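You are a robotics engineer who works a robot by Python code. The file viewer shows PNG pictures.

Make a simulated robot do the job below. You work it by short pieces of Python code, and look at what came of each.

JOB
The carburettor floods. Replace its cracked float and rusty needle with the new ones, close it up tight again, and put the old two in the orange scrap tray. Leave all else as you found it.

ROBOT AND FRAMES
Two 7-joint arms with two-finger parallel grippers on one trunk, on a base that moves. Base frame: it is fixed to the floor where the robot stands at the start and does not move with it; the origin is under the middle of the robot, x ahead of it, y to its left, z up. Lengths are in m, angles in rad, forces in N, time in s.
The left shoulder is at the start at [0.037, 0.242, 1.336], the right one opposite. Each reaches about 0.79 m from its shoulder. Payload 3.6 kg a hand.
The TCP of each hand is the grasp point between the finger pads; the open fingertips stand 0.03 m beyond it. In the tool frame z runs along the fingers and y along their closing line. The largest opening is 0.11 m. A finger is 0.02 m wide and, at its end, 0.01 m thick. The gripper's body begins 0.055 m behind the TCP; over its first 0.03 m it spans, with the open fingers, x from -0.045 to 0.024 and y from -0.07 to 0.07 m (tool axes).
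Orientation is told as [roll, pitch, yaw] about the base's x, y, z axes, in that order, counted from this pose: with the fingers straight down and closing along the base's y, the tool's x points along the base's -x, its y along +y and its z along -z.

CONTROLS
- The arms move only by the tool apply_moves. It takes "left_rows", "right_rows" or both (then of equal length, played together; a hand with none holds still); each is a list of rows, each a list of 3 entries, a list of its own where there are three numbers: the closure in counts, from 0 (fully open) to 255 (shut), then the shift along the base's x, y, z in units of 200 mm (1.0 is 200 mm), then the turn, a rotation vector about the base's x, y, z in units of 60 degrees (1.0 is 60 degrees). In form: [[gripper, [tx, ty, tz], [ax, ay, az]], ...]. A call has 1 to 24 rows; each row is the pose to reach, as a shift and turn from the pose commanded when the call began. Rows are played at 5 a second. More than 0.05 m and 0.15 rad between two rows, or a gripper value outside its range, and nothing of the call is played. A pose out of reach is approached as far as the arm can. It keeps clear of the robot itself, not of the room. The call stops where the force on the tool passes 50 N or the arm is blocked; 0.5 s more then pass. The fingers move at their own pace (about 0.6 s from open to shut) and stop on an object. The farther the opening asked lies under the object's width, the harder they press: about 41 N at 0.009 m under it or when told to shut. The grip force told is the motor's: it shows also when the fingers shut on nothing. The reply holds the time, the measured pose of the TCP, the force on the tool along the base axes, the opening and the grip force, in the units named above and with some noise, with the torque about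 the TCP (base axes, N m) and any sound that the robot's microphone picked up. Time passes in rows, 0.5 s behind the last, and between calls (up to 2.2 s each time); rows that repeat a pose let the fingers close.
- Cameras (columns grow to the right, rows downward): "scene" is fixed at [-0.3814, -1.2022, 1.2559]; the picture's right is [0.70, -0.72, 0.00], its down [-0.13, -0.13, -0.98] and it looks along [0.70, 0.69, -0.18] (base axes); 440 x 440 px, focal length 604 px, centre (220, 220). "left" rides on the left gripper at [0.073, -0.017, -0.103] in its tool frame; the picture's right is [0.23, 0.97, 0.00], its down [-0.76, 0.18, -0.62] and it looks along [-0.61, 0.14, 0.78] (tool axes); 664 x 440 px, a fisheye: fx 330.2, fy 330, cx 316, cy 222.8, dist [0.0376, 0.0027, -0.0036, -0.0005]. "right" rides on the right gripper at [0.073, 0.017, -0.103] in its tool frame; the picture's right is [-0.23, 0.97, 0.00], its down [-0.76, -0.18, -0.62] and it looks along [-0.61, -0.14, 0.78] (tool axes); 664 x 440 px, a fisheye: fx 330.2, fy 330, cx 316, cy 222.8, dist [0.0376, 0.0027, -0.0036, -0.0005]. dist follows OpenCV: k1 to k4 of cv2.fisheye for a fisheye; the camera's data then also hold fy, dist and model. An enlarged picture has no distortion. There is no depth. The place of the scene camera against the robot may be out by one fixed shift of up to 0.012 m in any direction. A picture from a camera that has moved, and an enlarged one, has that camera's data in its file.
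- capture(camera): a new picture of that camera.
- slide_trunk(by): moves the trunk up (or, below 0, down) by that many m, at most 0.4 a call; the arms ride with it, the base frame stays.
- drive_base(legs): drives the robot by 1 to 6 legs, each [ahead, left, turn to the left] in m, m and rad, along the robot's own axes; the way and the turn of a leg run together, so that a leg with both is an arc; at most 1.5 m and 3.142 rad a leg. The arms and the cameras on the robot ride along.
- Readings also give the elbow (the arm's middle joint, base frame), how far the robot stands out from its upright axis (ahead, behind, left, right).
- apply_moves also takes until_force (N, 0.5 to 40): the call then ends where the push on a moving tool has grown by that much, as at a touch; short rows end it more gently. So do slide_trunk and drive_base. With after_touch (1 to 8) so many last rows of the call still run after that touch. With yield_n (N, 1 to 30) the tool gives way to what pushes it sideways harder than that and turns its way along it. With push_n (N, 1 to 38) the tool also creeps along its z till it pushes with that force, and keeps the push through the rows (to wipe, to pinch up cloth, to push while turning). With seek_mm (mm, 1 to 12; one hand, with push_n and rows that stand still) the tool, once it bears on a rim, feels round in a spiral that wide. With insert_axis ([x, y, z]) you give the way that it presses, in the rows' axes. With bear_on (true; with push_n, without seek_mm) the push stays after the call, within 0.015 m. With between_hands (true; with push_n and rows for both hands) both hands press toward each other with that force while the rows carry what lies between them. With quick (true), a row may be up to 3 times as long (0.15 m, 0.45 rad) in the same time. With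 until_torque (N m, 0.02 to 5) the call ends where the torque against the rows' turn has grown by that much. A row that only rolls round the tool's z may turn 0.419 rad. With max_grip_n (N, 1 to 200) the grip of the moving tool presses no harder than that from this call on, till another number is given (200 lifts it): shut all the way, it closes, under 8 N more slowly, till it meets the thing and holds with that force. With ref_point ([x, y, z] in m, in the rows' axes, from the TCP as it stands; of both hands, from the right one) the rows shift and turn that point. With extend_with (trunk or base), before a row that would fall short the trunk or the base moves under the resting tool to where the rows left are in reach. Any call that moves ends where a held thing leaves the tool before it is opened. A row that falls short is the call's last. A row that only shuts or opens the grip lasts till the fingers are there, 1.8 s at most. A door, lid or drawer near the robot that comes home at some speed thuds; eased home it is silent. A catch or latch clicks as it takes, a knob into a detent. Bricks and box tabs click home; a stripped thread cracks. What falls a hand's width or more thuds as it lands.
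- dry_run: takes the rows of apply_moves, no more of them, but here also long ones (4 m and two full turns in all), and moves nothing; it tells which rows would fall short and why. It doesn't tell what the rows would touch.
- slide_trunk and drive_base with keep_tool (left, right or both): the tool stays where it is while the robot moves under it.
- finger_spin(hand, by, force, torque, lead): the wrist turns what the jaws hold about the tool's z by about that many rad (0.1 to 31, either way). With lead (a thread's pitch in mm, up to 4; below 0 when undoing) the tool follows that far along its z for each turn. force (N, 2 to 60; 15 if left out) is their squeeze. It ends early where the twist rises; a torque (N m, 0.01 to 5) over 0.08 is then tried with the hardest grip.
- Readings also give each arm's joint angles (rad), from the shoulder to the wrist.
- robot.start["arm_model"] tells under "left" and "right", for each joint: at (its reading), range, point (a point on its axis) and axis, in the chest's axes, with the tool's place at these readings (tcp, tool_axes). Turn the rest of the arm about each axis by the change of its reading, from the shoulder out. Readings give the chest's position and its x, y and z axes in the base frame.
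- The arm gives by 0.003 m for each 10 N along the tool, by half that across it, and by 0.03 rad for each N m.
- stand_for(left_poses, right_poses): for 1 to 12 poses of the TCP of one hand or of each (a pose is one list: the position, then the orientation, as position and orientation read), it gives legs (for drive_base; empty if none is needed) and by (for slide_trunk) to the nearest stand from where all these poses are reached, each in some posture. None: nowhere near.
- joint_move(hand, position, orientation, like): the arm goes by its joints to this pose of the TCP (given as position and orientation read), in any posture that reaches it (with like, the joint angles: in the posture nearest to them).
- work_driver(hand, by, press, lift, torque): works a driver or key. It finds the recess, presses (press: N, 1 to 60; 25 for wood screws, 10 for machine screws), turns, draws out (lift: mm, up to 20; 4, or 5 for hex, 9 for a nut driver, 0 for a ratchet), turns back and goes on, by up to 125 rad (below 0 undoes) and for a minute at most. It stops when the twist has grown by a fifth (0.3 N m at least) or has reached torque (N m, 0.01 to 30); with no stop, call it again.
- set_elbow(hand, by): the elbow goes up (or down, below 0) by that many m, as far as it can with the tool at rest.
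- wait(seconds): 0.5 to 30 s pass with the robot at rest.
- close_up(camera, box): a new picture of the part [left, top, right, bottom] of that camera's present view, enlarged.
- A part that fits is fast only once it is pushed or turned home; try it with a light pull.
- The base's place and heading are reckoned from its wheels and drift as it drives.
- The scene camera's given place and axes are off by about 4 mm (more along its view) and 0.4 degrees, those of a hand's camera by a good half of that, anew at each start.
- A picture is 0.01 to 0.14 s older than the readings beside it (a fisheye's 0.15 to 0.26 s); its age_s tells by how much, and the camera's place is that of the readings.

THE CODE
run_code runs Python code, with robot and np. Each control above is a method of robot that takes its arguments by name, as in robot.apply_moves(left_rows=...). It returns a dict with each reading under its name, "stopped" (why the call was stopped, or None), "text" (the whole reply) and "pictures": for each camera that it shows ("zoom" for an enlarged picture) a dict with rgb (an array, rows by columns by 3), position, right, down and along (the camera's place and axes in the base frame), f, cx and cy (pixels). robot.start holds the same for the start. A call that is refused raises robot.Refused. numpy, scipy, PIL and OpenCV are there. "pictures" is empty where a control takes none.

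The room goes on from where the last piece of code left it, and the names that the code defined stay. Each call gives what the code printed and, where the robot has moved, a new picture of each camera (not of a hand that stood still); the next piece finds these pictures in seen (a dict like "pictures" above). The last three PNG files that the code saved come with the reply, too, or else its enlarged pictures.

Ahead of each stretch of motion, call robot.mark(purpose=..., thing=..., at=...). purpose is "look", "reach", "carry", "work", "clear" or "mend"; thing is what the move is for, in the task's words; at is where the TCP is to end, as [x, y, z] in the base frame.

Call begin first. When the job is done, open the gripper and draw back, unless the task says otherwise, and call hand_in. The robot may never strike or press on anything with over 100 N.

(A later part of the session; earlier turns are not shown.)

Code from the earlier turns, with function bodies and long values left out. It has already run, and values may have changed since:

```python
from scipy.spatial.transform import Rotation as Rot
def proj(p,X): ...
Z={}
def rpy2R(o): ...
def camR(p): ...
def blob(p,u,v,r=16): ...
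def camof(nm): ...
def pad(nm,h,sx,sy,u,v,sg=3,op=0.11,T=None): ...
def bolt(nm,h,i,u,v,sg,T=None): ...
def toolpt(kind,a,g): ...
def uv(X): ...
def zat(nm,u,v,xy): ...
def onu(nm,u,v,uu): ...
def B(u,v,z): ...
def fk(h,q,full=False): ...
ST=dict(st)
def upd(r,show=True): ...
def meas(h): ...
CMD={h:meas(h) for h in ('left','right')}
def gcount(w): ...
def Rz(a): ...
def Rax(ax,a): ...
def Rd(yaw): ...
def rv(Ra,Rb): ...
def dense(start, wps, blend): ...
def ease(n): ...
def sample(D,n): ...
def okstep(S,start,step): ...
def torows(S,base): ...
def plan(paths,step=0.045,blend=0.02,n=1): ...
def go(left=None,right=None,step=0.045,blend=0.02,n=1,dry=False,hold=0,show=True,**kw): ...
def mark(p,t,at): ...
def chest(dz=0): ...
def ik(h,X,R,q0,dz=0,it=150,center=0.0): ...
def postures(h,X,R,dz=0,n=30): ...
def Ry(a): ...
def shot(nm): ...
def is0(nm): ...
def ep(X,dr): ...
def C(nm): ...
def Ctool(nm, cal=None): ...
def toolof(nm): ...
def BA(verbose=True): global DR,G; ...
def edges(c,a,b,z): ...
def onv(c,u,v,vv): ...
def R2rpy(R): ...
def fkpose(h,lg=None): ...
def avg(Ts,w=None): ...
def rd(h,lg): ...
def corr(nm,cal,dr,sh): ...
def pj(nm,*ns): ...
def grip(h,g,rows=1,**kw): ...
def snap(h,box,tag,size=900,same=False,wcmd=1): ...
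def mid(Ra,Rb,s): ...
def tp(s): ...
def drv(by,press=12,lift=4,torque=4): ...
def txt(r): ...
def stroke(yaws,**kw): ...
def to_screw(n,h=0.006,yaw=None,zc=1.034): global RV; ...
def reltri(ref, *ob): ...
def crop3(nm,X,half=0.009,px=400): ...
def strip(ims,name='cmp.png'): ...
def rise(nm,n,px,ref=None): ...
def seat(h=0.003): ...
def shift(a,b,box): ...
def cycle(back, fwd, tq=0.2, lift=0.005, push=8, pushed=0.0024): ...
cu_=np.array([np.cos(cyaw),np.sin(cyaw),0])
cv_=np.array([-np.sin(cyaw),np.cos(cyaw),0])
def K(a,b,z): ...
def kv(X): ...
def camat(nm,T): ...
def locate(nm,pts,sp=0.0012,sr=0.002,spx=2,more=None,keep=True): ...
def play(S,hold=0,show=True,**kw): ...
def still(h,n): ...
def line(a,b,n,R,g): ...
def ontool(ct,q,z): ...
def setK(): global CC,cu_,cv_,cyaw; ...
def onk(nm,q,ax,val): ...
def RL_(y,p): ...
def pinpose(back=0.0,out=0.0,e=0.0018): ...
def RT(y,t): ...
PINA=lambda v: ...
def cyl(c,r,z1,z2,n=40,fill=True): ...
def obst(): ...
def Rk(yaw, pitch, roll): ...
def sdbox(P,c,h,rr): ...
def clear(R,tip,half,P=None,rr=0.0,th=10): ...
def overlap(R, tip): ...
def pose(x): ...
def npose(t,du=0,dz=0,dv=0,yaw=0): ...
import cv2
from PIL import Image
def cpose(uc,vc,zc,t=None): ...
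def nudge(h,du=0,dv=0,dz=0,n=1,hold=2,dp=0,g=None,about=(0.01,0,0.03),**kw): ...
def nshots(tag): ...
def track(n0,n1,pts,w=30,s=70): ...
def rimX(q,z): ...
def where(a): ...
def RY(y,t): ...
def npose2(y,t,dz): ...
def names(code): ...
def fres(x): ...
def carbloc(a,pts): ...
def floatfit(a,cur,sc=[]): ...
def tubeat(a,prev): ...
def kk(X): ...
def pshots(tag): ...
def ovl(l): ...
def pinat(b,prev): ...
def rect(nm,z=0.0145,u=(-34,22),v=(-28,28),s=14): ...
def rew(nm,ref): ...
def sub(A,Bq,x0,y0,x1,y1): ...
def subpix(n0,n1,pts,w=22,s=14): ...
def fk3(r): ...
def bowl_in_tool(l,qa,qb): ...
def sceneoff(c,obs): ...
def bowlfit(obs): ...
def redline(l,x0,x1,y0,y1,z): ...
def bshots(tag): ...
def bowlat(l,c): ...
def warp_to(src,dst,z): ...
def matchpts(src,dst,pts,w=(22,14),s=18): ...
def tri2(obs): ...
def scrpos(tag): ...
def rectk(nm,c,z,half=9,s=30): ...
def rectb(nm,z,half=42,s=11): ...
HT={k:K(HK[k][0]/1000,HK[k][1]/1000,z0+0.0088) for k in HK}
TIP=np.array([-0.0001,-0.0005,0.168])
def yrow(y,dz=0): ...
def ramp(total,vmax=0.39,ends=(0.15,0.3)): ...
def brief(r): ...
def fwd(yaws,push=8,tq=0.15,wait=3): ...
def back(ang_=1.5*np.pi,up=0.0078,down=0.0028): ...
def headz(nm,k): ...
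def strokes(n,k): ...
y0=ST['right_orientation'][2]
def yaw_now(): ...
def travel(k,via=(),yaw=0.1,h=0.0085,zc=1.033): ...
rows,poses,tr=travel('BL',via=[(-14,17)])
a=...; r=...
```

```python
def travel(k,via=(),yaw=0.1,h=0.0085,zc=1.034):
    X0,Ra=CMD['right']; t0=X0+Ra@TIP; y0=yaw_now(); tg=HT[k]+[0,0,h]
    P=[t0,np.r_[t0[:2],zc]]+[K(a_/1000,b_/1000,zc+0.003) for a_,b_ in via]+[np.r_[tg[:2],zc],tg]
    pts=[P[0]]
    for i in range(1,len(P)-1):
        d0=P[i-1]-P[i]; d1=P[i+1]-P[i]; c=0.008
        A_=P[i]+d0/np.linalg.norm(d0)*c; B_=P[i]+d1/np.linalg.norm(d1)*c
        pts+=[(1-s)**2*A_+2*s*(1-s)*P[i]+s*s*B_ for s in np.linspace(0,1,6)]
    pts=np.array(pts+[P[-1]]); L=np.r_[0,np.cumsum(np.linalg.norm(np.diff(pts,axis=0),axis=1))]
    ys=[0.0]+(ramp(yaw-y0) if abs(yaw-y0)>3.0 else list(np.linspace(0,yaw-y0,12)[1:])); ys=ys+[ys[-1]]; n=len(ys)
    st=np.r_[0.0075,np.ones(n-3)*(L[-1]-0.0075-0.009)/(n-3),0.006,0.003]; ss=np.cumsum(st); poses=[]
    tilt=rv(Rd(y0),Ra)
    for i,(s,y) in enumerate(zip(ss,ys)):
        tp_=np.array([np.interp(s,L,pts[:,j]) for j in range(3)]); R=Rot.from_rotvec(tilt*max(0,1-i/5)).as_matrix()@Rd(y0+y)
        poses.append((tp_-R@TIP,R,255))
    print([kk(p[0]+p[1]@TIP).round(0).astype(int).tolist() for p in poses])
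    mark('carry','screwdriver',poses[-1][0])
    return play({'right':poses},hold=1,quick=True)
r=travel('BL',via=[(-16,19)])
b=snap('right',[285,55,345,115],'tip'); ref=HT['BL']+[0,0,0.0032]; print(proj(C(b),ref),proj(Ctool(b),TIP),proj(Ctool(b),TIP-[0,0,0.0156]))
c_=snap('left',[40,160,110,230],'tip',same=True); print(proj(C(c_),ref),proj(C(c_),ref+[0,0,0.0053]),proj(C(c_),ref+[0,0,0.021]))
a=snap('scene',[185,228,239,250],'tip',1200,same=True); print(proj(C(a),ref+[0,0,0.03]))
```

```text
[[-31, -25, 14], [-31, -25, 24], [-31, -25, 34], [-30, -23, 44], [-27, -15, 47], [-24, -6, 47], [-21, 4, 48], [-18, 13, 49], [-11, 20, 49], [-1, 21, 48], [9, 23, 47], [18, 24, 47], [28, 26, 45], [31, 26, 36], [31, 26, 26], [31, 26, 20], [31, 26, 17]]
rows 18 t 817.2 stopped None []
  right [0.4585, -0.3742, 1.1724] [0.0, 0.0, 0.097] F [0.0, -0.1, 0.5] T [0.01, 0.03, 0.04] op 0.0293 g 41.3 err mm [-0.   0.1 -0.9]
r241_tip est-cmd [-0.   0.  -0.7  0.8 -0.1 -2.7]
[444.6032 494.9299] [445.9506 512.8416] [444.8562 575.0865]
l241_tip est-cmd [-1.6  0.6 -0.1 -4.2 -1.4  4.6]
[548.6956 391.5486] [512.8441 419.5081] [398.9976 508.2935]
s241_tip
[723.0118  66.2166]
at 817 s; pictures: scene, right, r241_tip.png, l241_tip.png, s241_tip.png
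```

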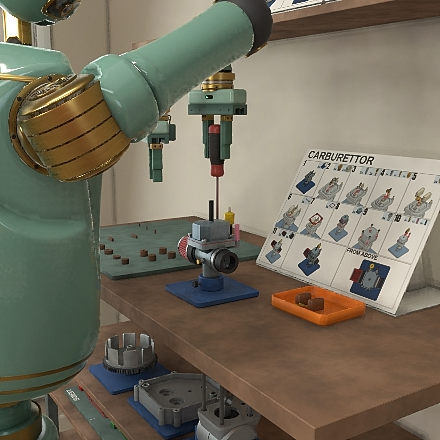

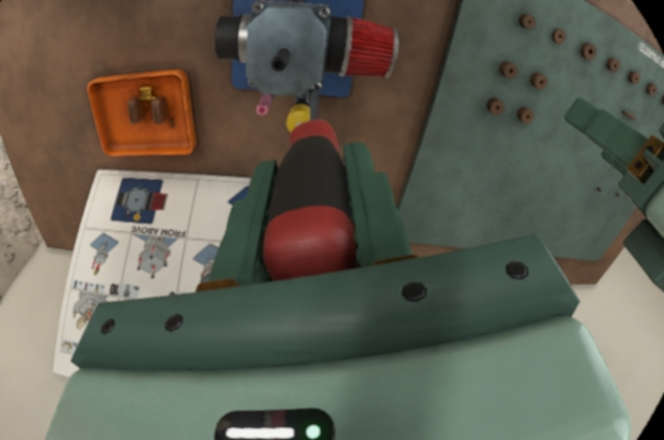

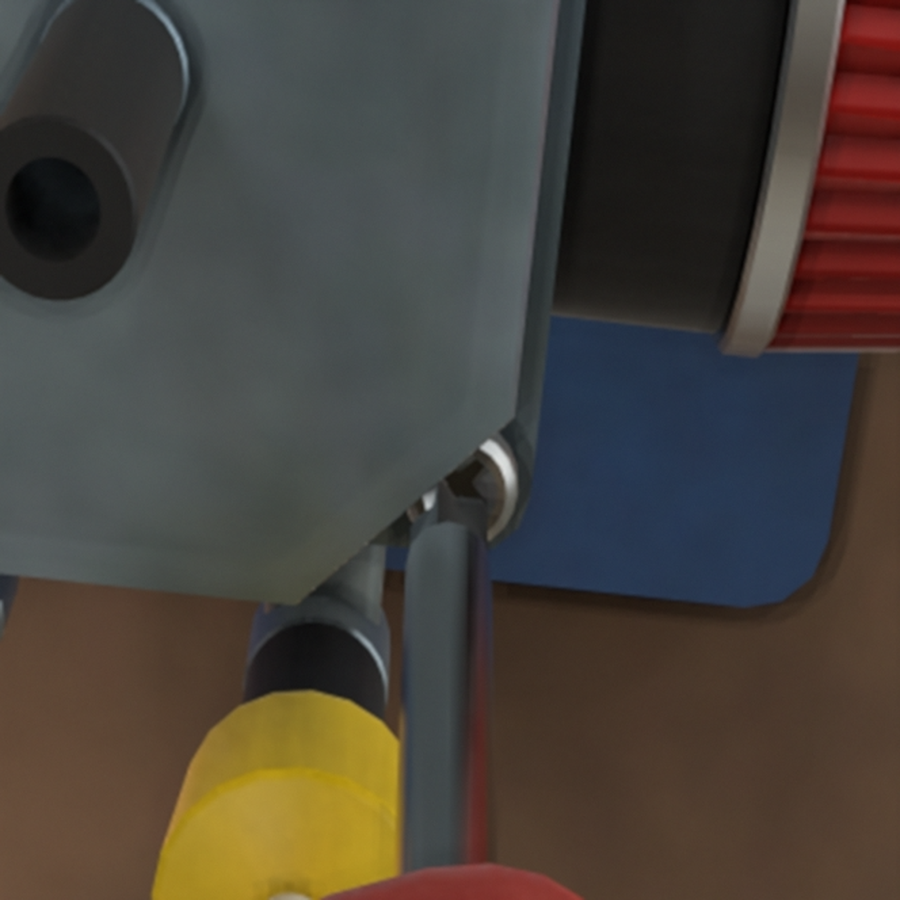

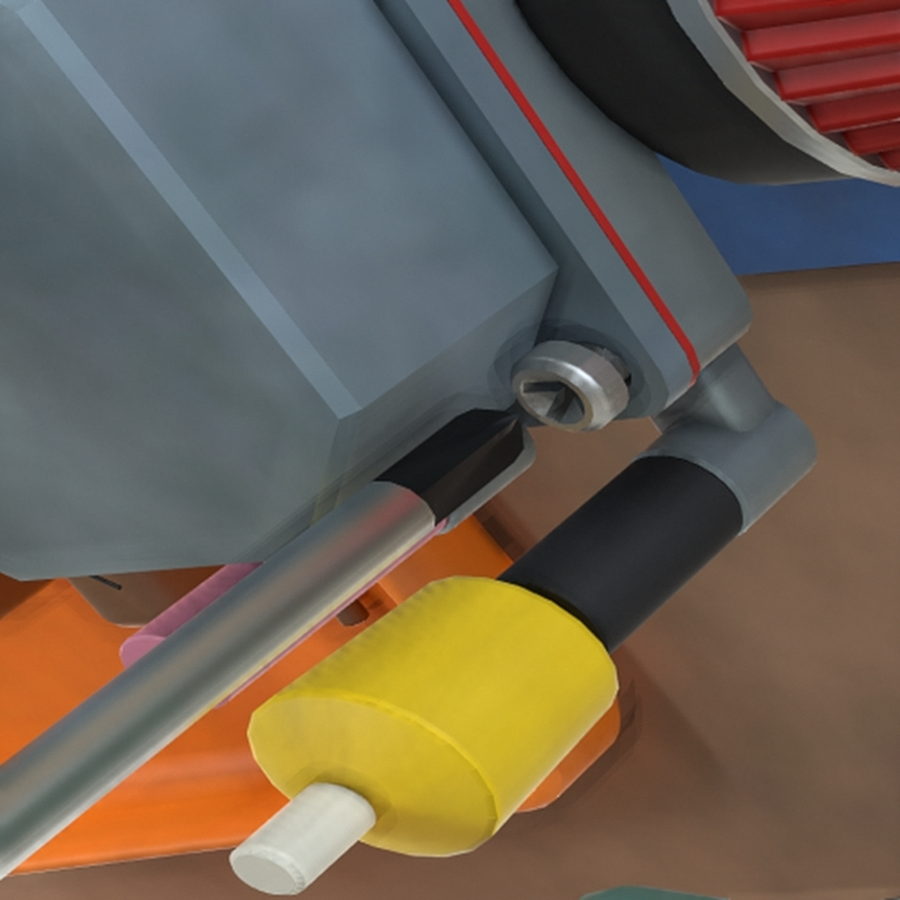

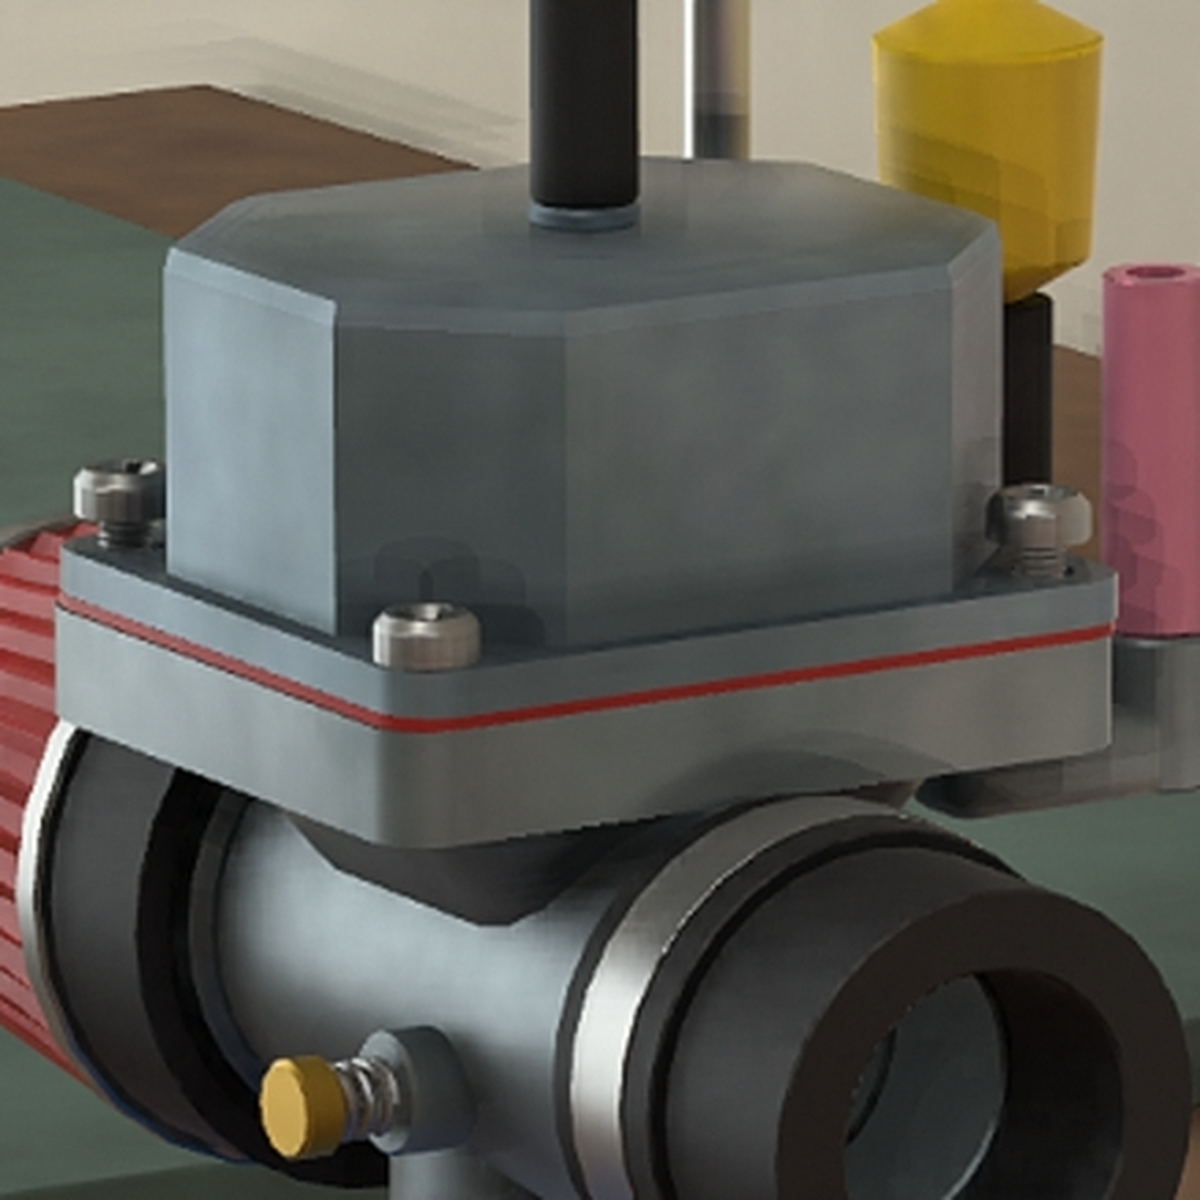

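```python
Xb,e=reltri(ref,(c_,(553,401),(405,503)),(b,(459,496),(447,551))); print(kk(Xb)-kk(ref),e, proj(C(a),Xb+[0,0,0.01]))
Xt,e=reltri(ref,(c_,(553,401),(519,419)),(b,(459,496),(446,489))); print(kk(Xt)-kk(ref),e)
ct=Ctool(b)
def shaftend(nm,ref_='r230_tip'):
    A=cv2.cvtColor(Z[ref_]['rgb'],cv2.COLOR_RGB2GRAY)
    im=Z[nm]['rgb'].astype(float); red=im[...,0]-0.5*(im[...,1]+im[...,2])
    y=[np.argmax(red[820:,x]>35)+820 for x in range(425,470)]; return np.mean(y)
print([ (k,round(shaftend(k),1)) for k in ('r230_tip','r232_tip',b)])
print(np.round(ontool(ct,(447,551),0.1524)*1000,2),np.round(ontool(ct,(446,572),0.1524)*1000,2), proj(ct,[0,0,0.065]),proj(ct,[0.001,0,0.065]),proj(ct,[0,0,0.064]))
Image.fromarray(np.hstack([Z[k]['rgb'][400:,300:600] for k in ('r230_tip','r232_tip',b)])).resize((1800,1000),Image.BICUBIC).save('cmp.png')
g_=snap('right',[215,60,415,290],'grip',same=True)
print(shift('r237_grip',g_,(400,570,560,640)),shift('r237_grip',g_,(390,310,500,350)))
```

```text
[-0.93 -0.84 19.15] [0.0004, 0.0004] [719.1762  77.9531]
[-0.76 -1.    3.48] [0.0006, 0.0006]
[('r230_tip', np.float64(875.9)), ('r232_tip', np.float64(860.8)), ('r241_tip', np.float64(864.9))]
[  1.51   0.04 152.4 ] [  0.09  -0.37 152.4 ] [ 444.7116 1078.1343] [ 440.3101 1060.7065] [ 444.6085 1086.1886]
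r241_grip
[2.1934 0.3966] [-2.5139  0.0573]
at 817 s; pictures: cmp.png, r241_grip.png
```

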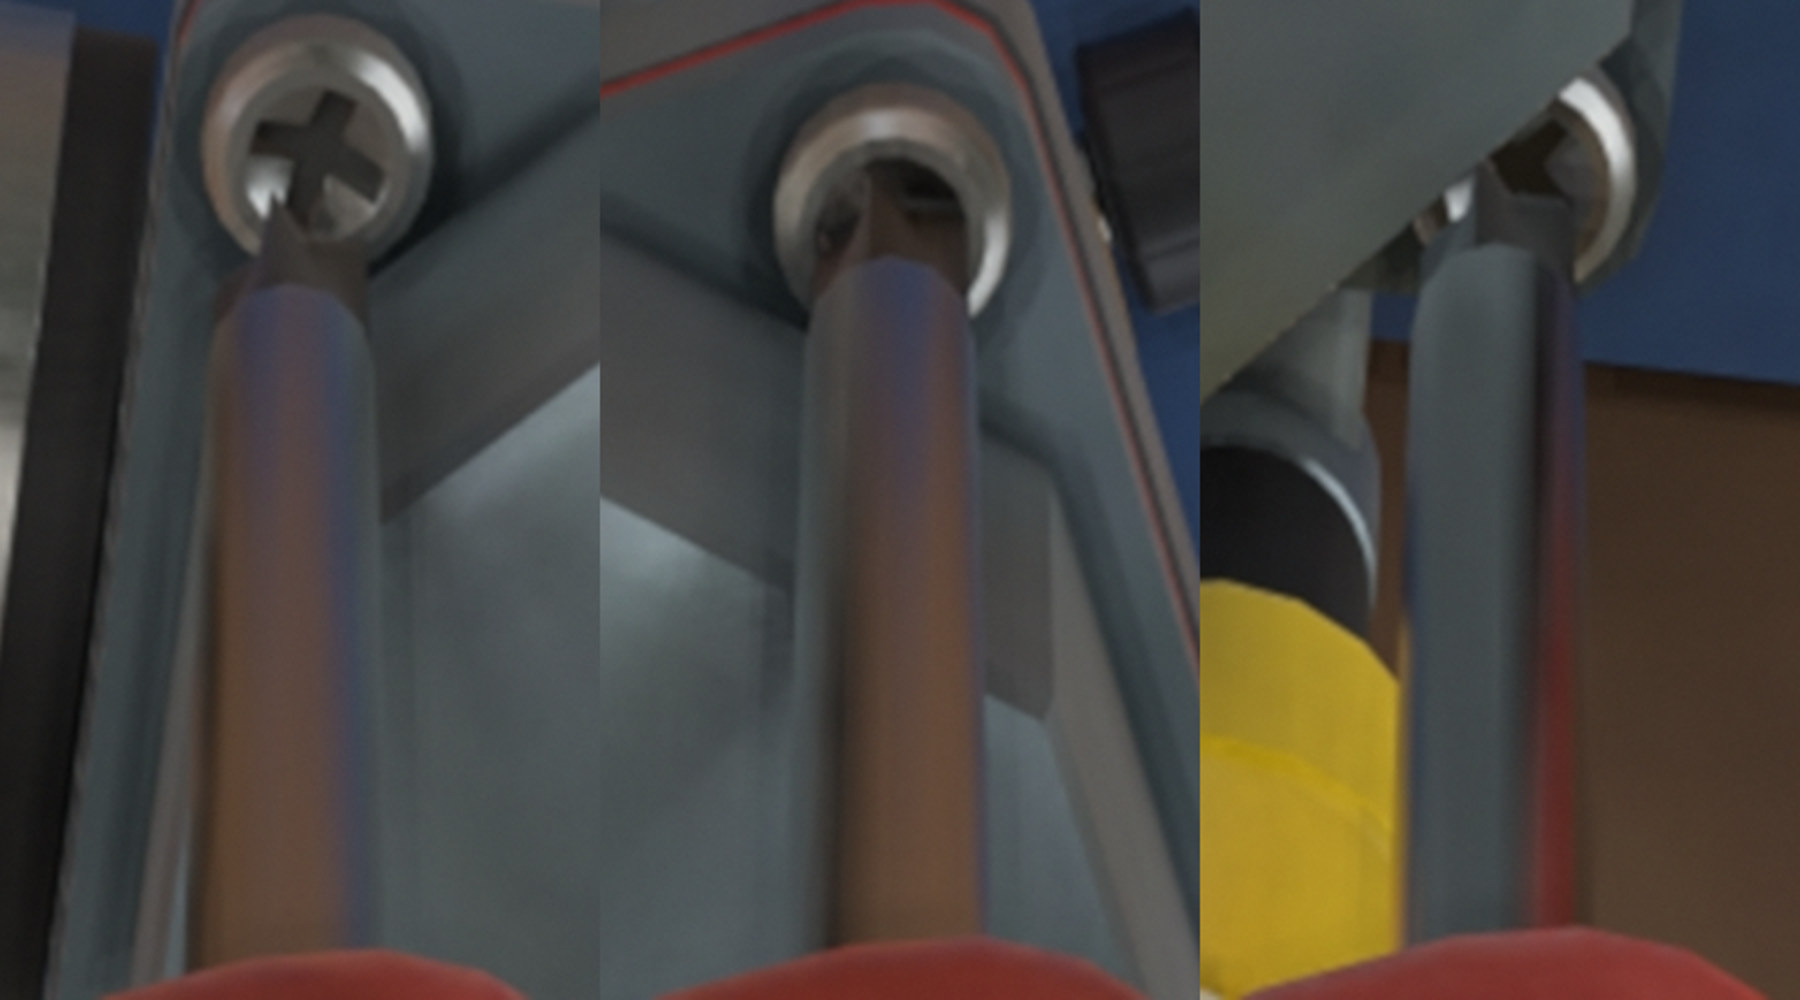

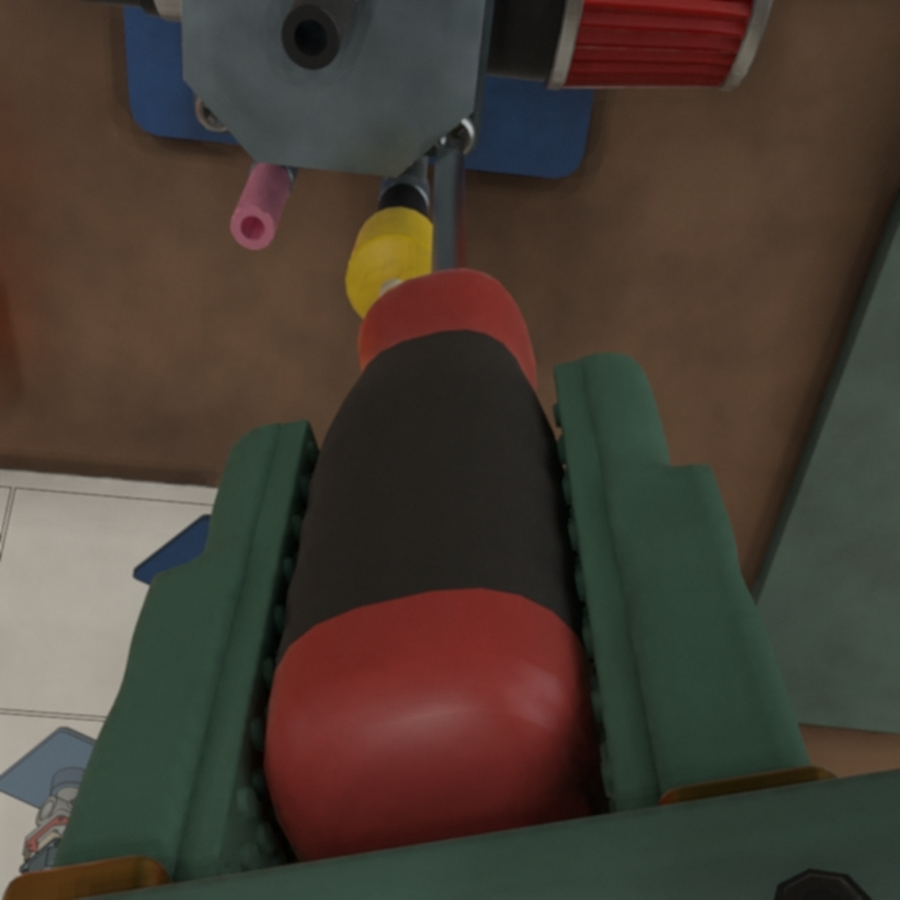

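```python
BL0=c_
def headz(nm,k):
    if k=='BL':
        A=cv2.cvtColor(Z[BL0]['rgb'],cv2.COLOR_RGB2GRAY).astype(np.float32); Bq=cv2.cvtColor(Z[nm]['rgb'],cv2.COLOR_RGB2GRAY).astype(np.float32)
        d=shift(BL0,nm,(560,342,612,385))-shift(BL0,nm,(640,280,760,400)); v=(proj(C(BL0),HT['BL'])-proj(C(BL0),HT['BL']+[0,0,0.003]))/3
        print('BL sunk %.2f mm'%(d@v/(v@v)),np.round(d,1)); return
    box={'FR':(374,572,412,628),'BR':(1062,490,1094,545),'FL':(72,466,102,520)}[k]
    A=cv2.cvtColor(Z['s224_seated']['rgb'],cv2.COLOR_RGB2GRAY).astype(np.float32); Bq=cv2.cvtColor(rew(nm,'s224_seated'),cv2.COLOR_RGB2GRAY).astype(np.float32)
    x0,y0,x1,y1=box; R=cv2.matchTemplate(Bq[y0-8:y1+48,x0-8:x1+8],A[y0:y1,x0:x1],cv2.TM_CCOEFF_NORMED); j,i=np.unravel_index(R.argmax(),R.shape)
    print(k,'sunk %.2f mm'%((j-8)/11.3),'dx',i-8,round(float(R.max()),2))
def look(k):
    a=snap('left',[40,160,110,230],'t') if k=='BL' else snap('scene',[185,228,239,250],'t',1200)
    headz(a,k); return a
def enter(k,du,dv,gap,name):
    d=(du*cu_+dv*cv_)/1000; X0,R_=CMD['right']
    mark('work',name+' bowl screw',X0+d+[0,0,-(gap+3)/1000])
    r=play({'right':[(X0+d+[0,0,-0.5*gap/1000],R_,255),(X0+d+[0,0,-(gap+0.5)/1000],R_,255)]},show=False)
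    return fwd(ramp(-5.2),wait=4)
r=enter('BL',0.5,0.65,4.0,'back left')
a=look('BL')
b=snap('right',[285,55,345,115],'tip',same=True)
```

```text
t 822.4 [0.4607, -0.3748, 1.1661] [0.002, -0.002, 1.183] F [-0.8, 0.2, 6.1] T [0.02, 0.13, 0.01] op 0.0293 ["right joints allow a turn about the tool's z of: [0.524, -5.236]"]
l242_t est-cmd [-2.   0.6  0.1 -4.1 -1.7  4.6]
BL sunk 0.32 mm [ 0.2 -4.2]
r242_tip est-cmd [-0.3 -0.3 -0.5 -0.3  0.2 -1.2]
at 822 s; pictures: scene, right, l242_t.png, r242_tip.png
```

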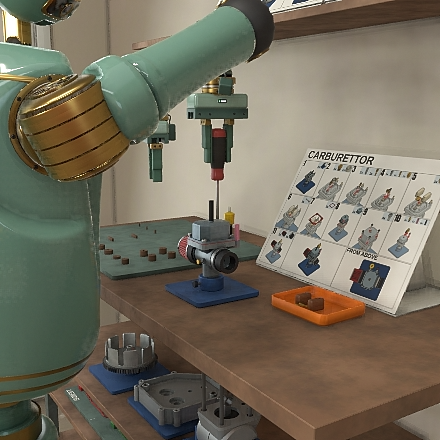

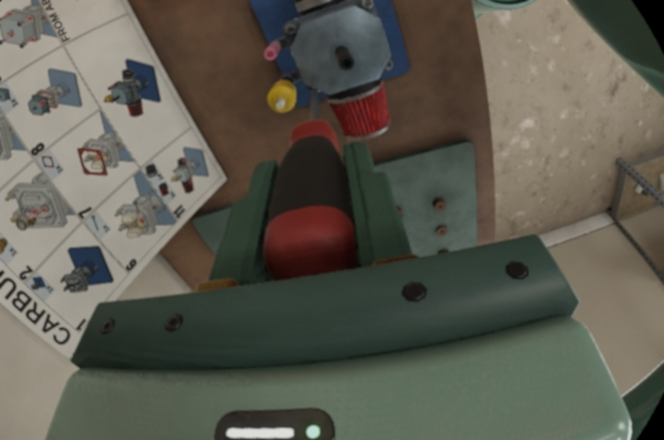

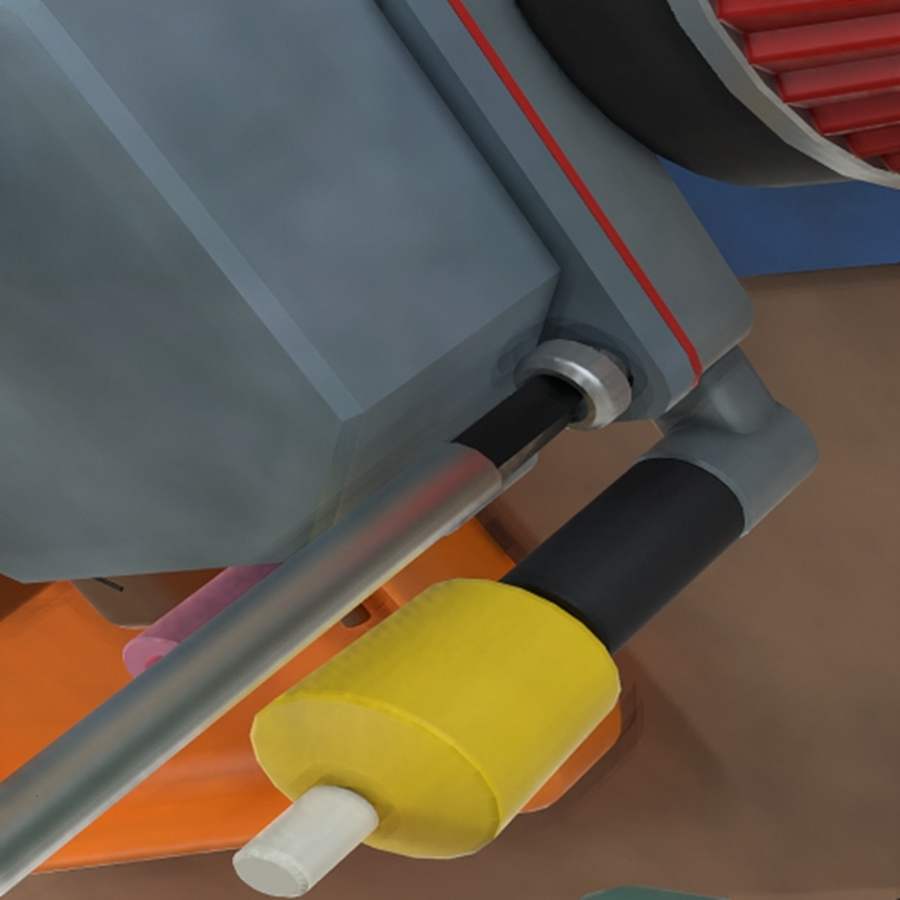

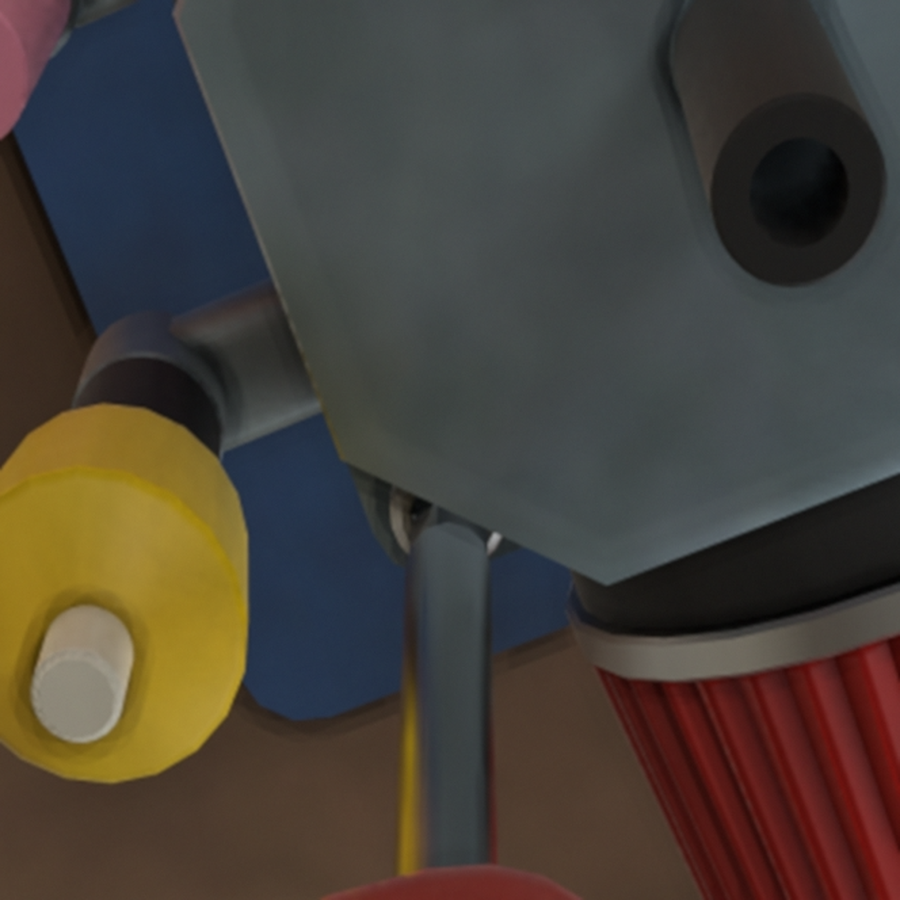

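```python
def strokes(n,k):
    for i in range(n):
        r=back()
        if r['stopped']: break
        r=fwd(ramp(-1.5*np.pi),wait=1)
        a=look(k)
        if r['stopped']: break
    return r,a
r,a=strokes(3,'BL')
Image.fromarray(np.hstack([Z[k]['rgb'][280:520,420:720] for k in [BL0]+[k for k in Z if k[0]=='l' and k.endswith('_t')]])).save('cmp.png')
```

```text
t 826.3 [0.461, -0.3744, 1.1661] [-0.001, 0.0, -0.389] F [0.4, -0.4, 0.6] T [-0.06, 0.04, 0.02] op 0.0293 ["right joints allow a turn about the tool's z of: [5.411, -0.524]"]
  t 829.8 [0.4586, -0.3751, 1.1645] [0.001, -0.001, 1.182] F [-0.2, -0.1, 7.8] T [-0.04, 0.07, 0.0] op 0.0293 ["right joints allow a turn about the tool's z of: [0.524, -5.236]"]
l243_t est-cmd [-2.1  0.7  0.1 -4.2 -1.8  4.6]
BL sunk 0.95 mm [ 5.3 -6. ]
  t 833.6 [0.4603, -0.3742, 1.1636] [-0.005, 0.001, -0.392] F [0.0, 0.4, 0.1] T [-0.03, 0.07, 0.02] op 0.0293 ["right joints allow a turn about the tool's z of: [5.236, -0.524]"]
  t 837.0 [0.46, -0.3745, 1.1638] [0.0, 0.001, 1.184] F [-1.2, 0.3, 7.3] T [0.02, 0.11, -0.01] op 0.0293 ["right joints allow a turn about the tool's z of: [0.524, -5.236]"]
l244_t est-cmd [-2.4  0.7  0.2 -4.3 -1.9  4.6]
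BL sunk 1.48 mm [ 8.7 -9. ]
  t 841.0 [0.4596, -0.3744, 1.1634] [-0.004, 0.003, -0.389] F [-1.3, 0.2, 1.0] T [0.06, 0.19, -0.01] op 0.0293 ["right joints allow a turn about the tool's z of: [5.236, -0.524]"]
  t 844.6 [0.4602, -0.3751, 1.1631] [0.005, -0.002, 1.182] F [-2.1, 0.6, 8.4] T [0.1, 0.18, -0.01] op 0.0293 ["right joints allow a turn about the tool's z of: [0.524, -5.236]"]
l245_t est-cmd [-2.3  0.6 -0.3 -4.3 -1.9  4.6]
BL sunk 2.07 mm [ 12.4 -12.2]
at 845 s; pictures: scene, l244_t.png, l245_t.png, cmp.png
```

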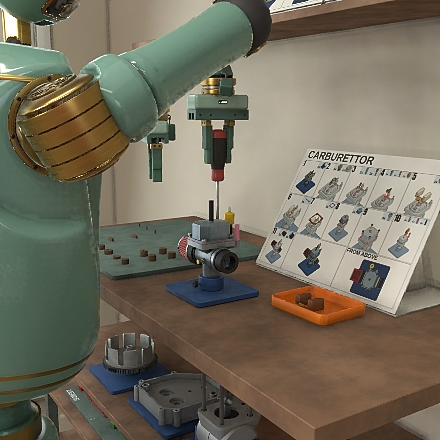

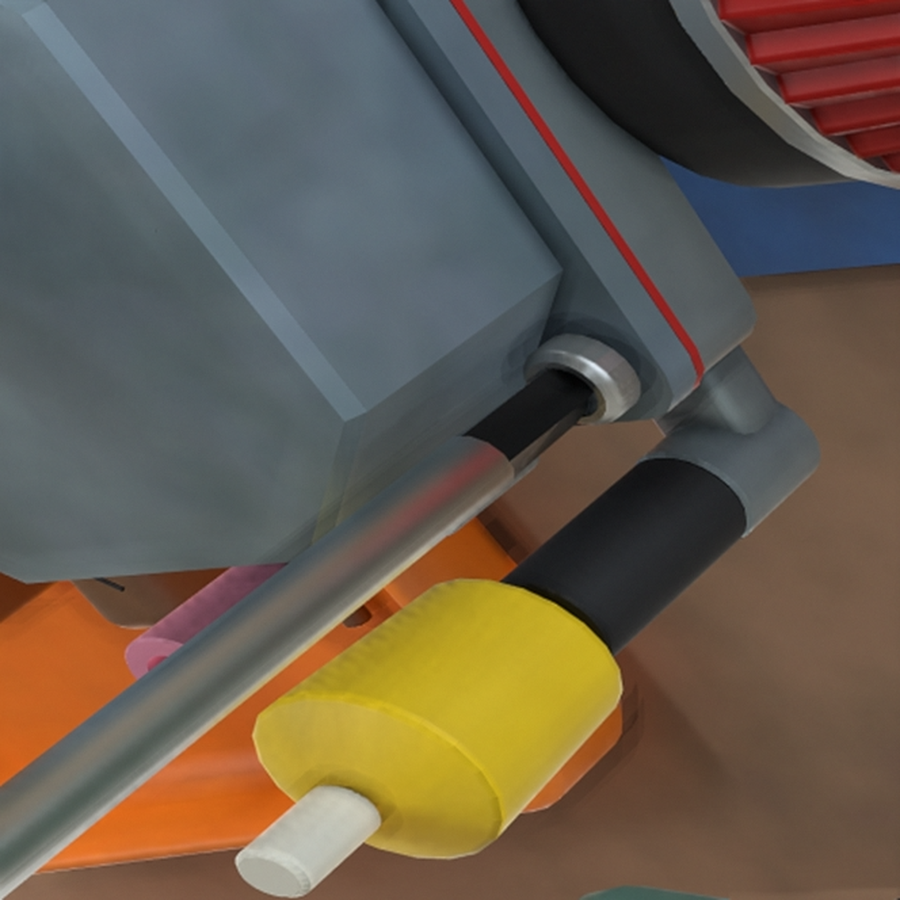

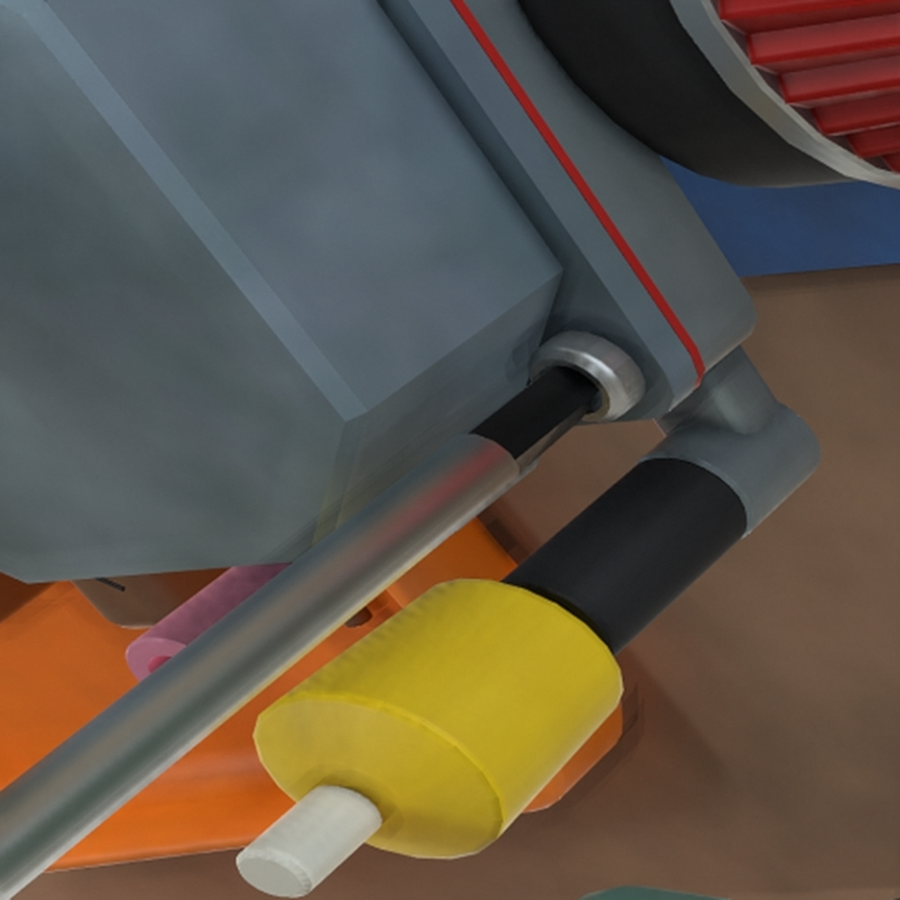

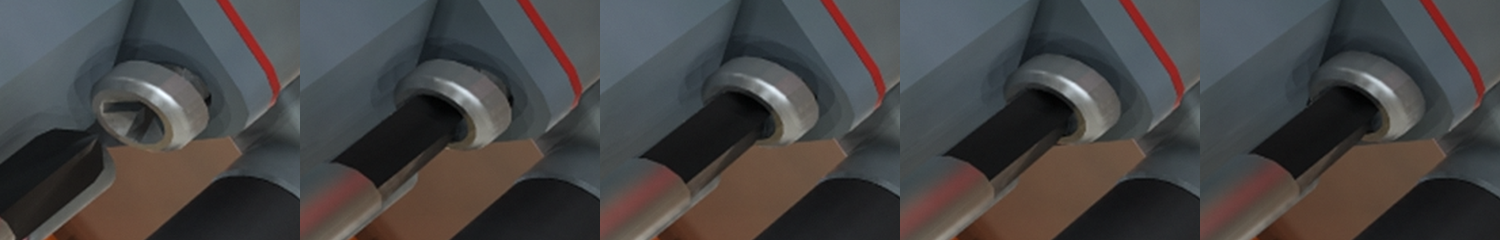

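```python
r,a=strokes(1,'BL')
if not r['stopped']:
    r=back()
    ys=list(-np.cumsum([0.15,0.25,0.3,0.3,0.25,0.25]+[0.19]*17)); print(ys[-1])
    r=fwd(ys,push=12,tq=0.2,wait=1)
    a=look('BL')
```

```text
t 848.4 [0.4607, -0.3752, 1.1645] [-0.001, 0.0, -0.392] F [0.0, -0.2, 4.8] T [0.04, 0.11, 0.0] op 0.0288 ["right joints allow a turn about the tool's z of: [5.236, -0.524]"]
  t 851.8 [0.4596, -0.3744, 1.1631] [0.003, -0.003, 1.185] F [-1.4, 1.4, 5.8] T [0.17, 0.25, 0.0] op 0.0288 ["right joints allow a turn about the tool's z of: [0.524, -5.236]"]
l246_t est-cmd [-2.3  0.6 -0.3 -4.3 -1.8  4.6]
BL sunk 2.64 mm [ 16.1 -15.2]
  t 855.9 [0.4599, -0.3744, 1.1631] [0.0, 0.005, -0.386] F [-0.1, 0.1, 1.5] T [0.02, 0.1, 0.04] op 0.0288 ["right joints allow a turn about the tool's z of: [5.236, -0.524]"]
-4.73
  t 859.5 [0.4591, -0.3744, 1.1628] [-0.002, -0.001, 3.085] F [-0.4, -0.3, 0.1] T [-0.03, 0.08, 0.0] op 0.0288 ["right joints allow a turn about the tool's z of: [2.443, -3.491]", 'stopped in row 15 (right hand): the torque grew by the amount asked; the commanded pose is now the measured one']
l247_t est-cmd [-2.1  0.5  0.2 -4.3 -1.3  5.1]
BL sunk 2.80 mm [ 16.8 -16.5]
at 859 s; pictures: scene, right, l246_t.png, l247_t.png
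```

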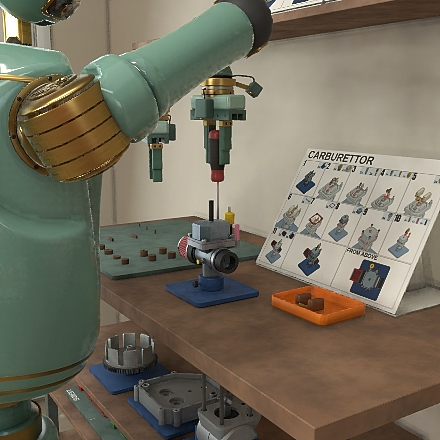

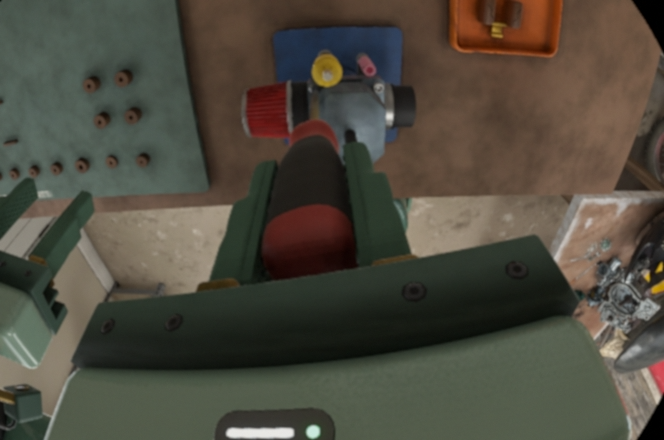

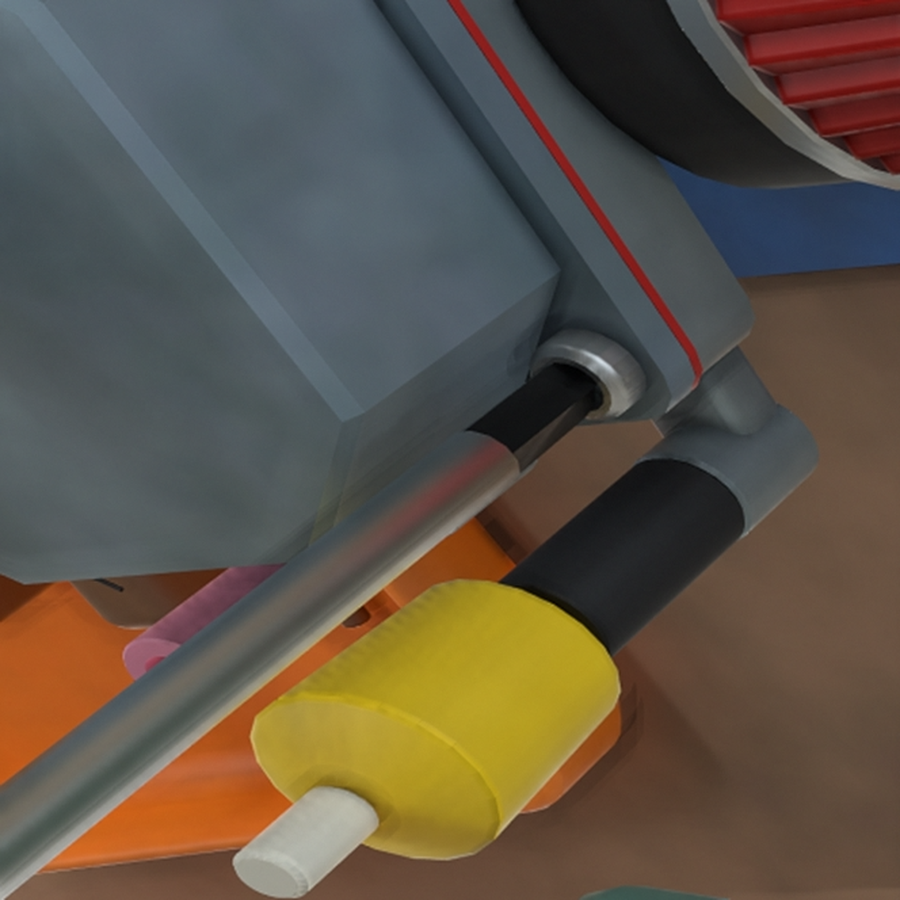

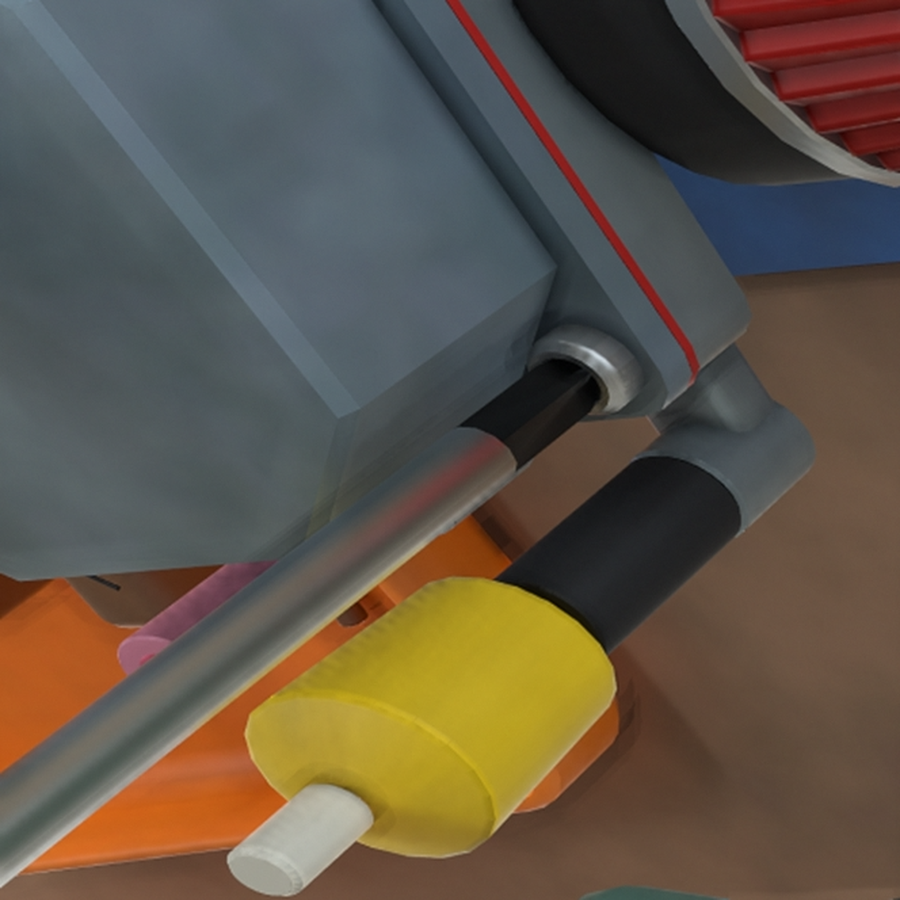

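```python
def pull(tq=0.45):
    y0=ST['right_orientation'][2]
    r=fwd([-0.05*i for i in range(1,21)]+[-1.0],push=15,tq=tq,wait=3)
    print('turned',round((y0-r['right_orientation'][2])%(2*np.pi),3)); return r
r=pull()
a=look('BL')
b2=snap('right',[215,60,415,290],'grip',same=True)
s_=snap('scene',[185,228,239,250],'t',1200,same=True)
```

```text
t 866.4 [0.4577, -0.3737, 1.1623] [-0.002, 0.0, 2.504] F [-1.2, 0.5, -0.4] T [0.01, 0.05, 0.04] op 0.0288 ["right joints allow a turn about the tool's z of: [1.92, -4.014]", 'stopped in row 16 (right hand): the torque grew by the amount asked; the commanded pose is now the measured one']
turned 0.581
l248_t est-cmd [-2.   0.7  0.4 -4.  -2.1  4.8]
BL sunk 2.77 mm [ 16.6 -16.3]
r248_grip est-cmd [ 0.5 -0.5 -0.7 -0.2  0.5  0.1]
s248_t
at 866 s; pictures: scene, right, l248_t.png, r248_grip.png, s248_t.png
```

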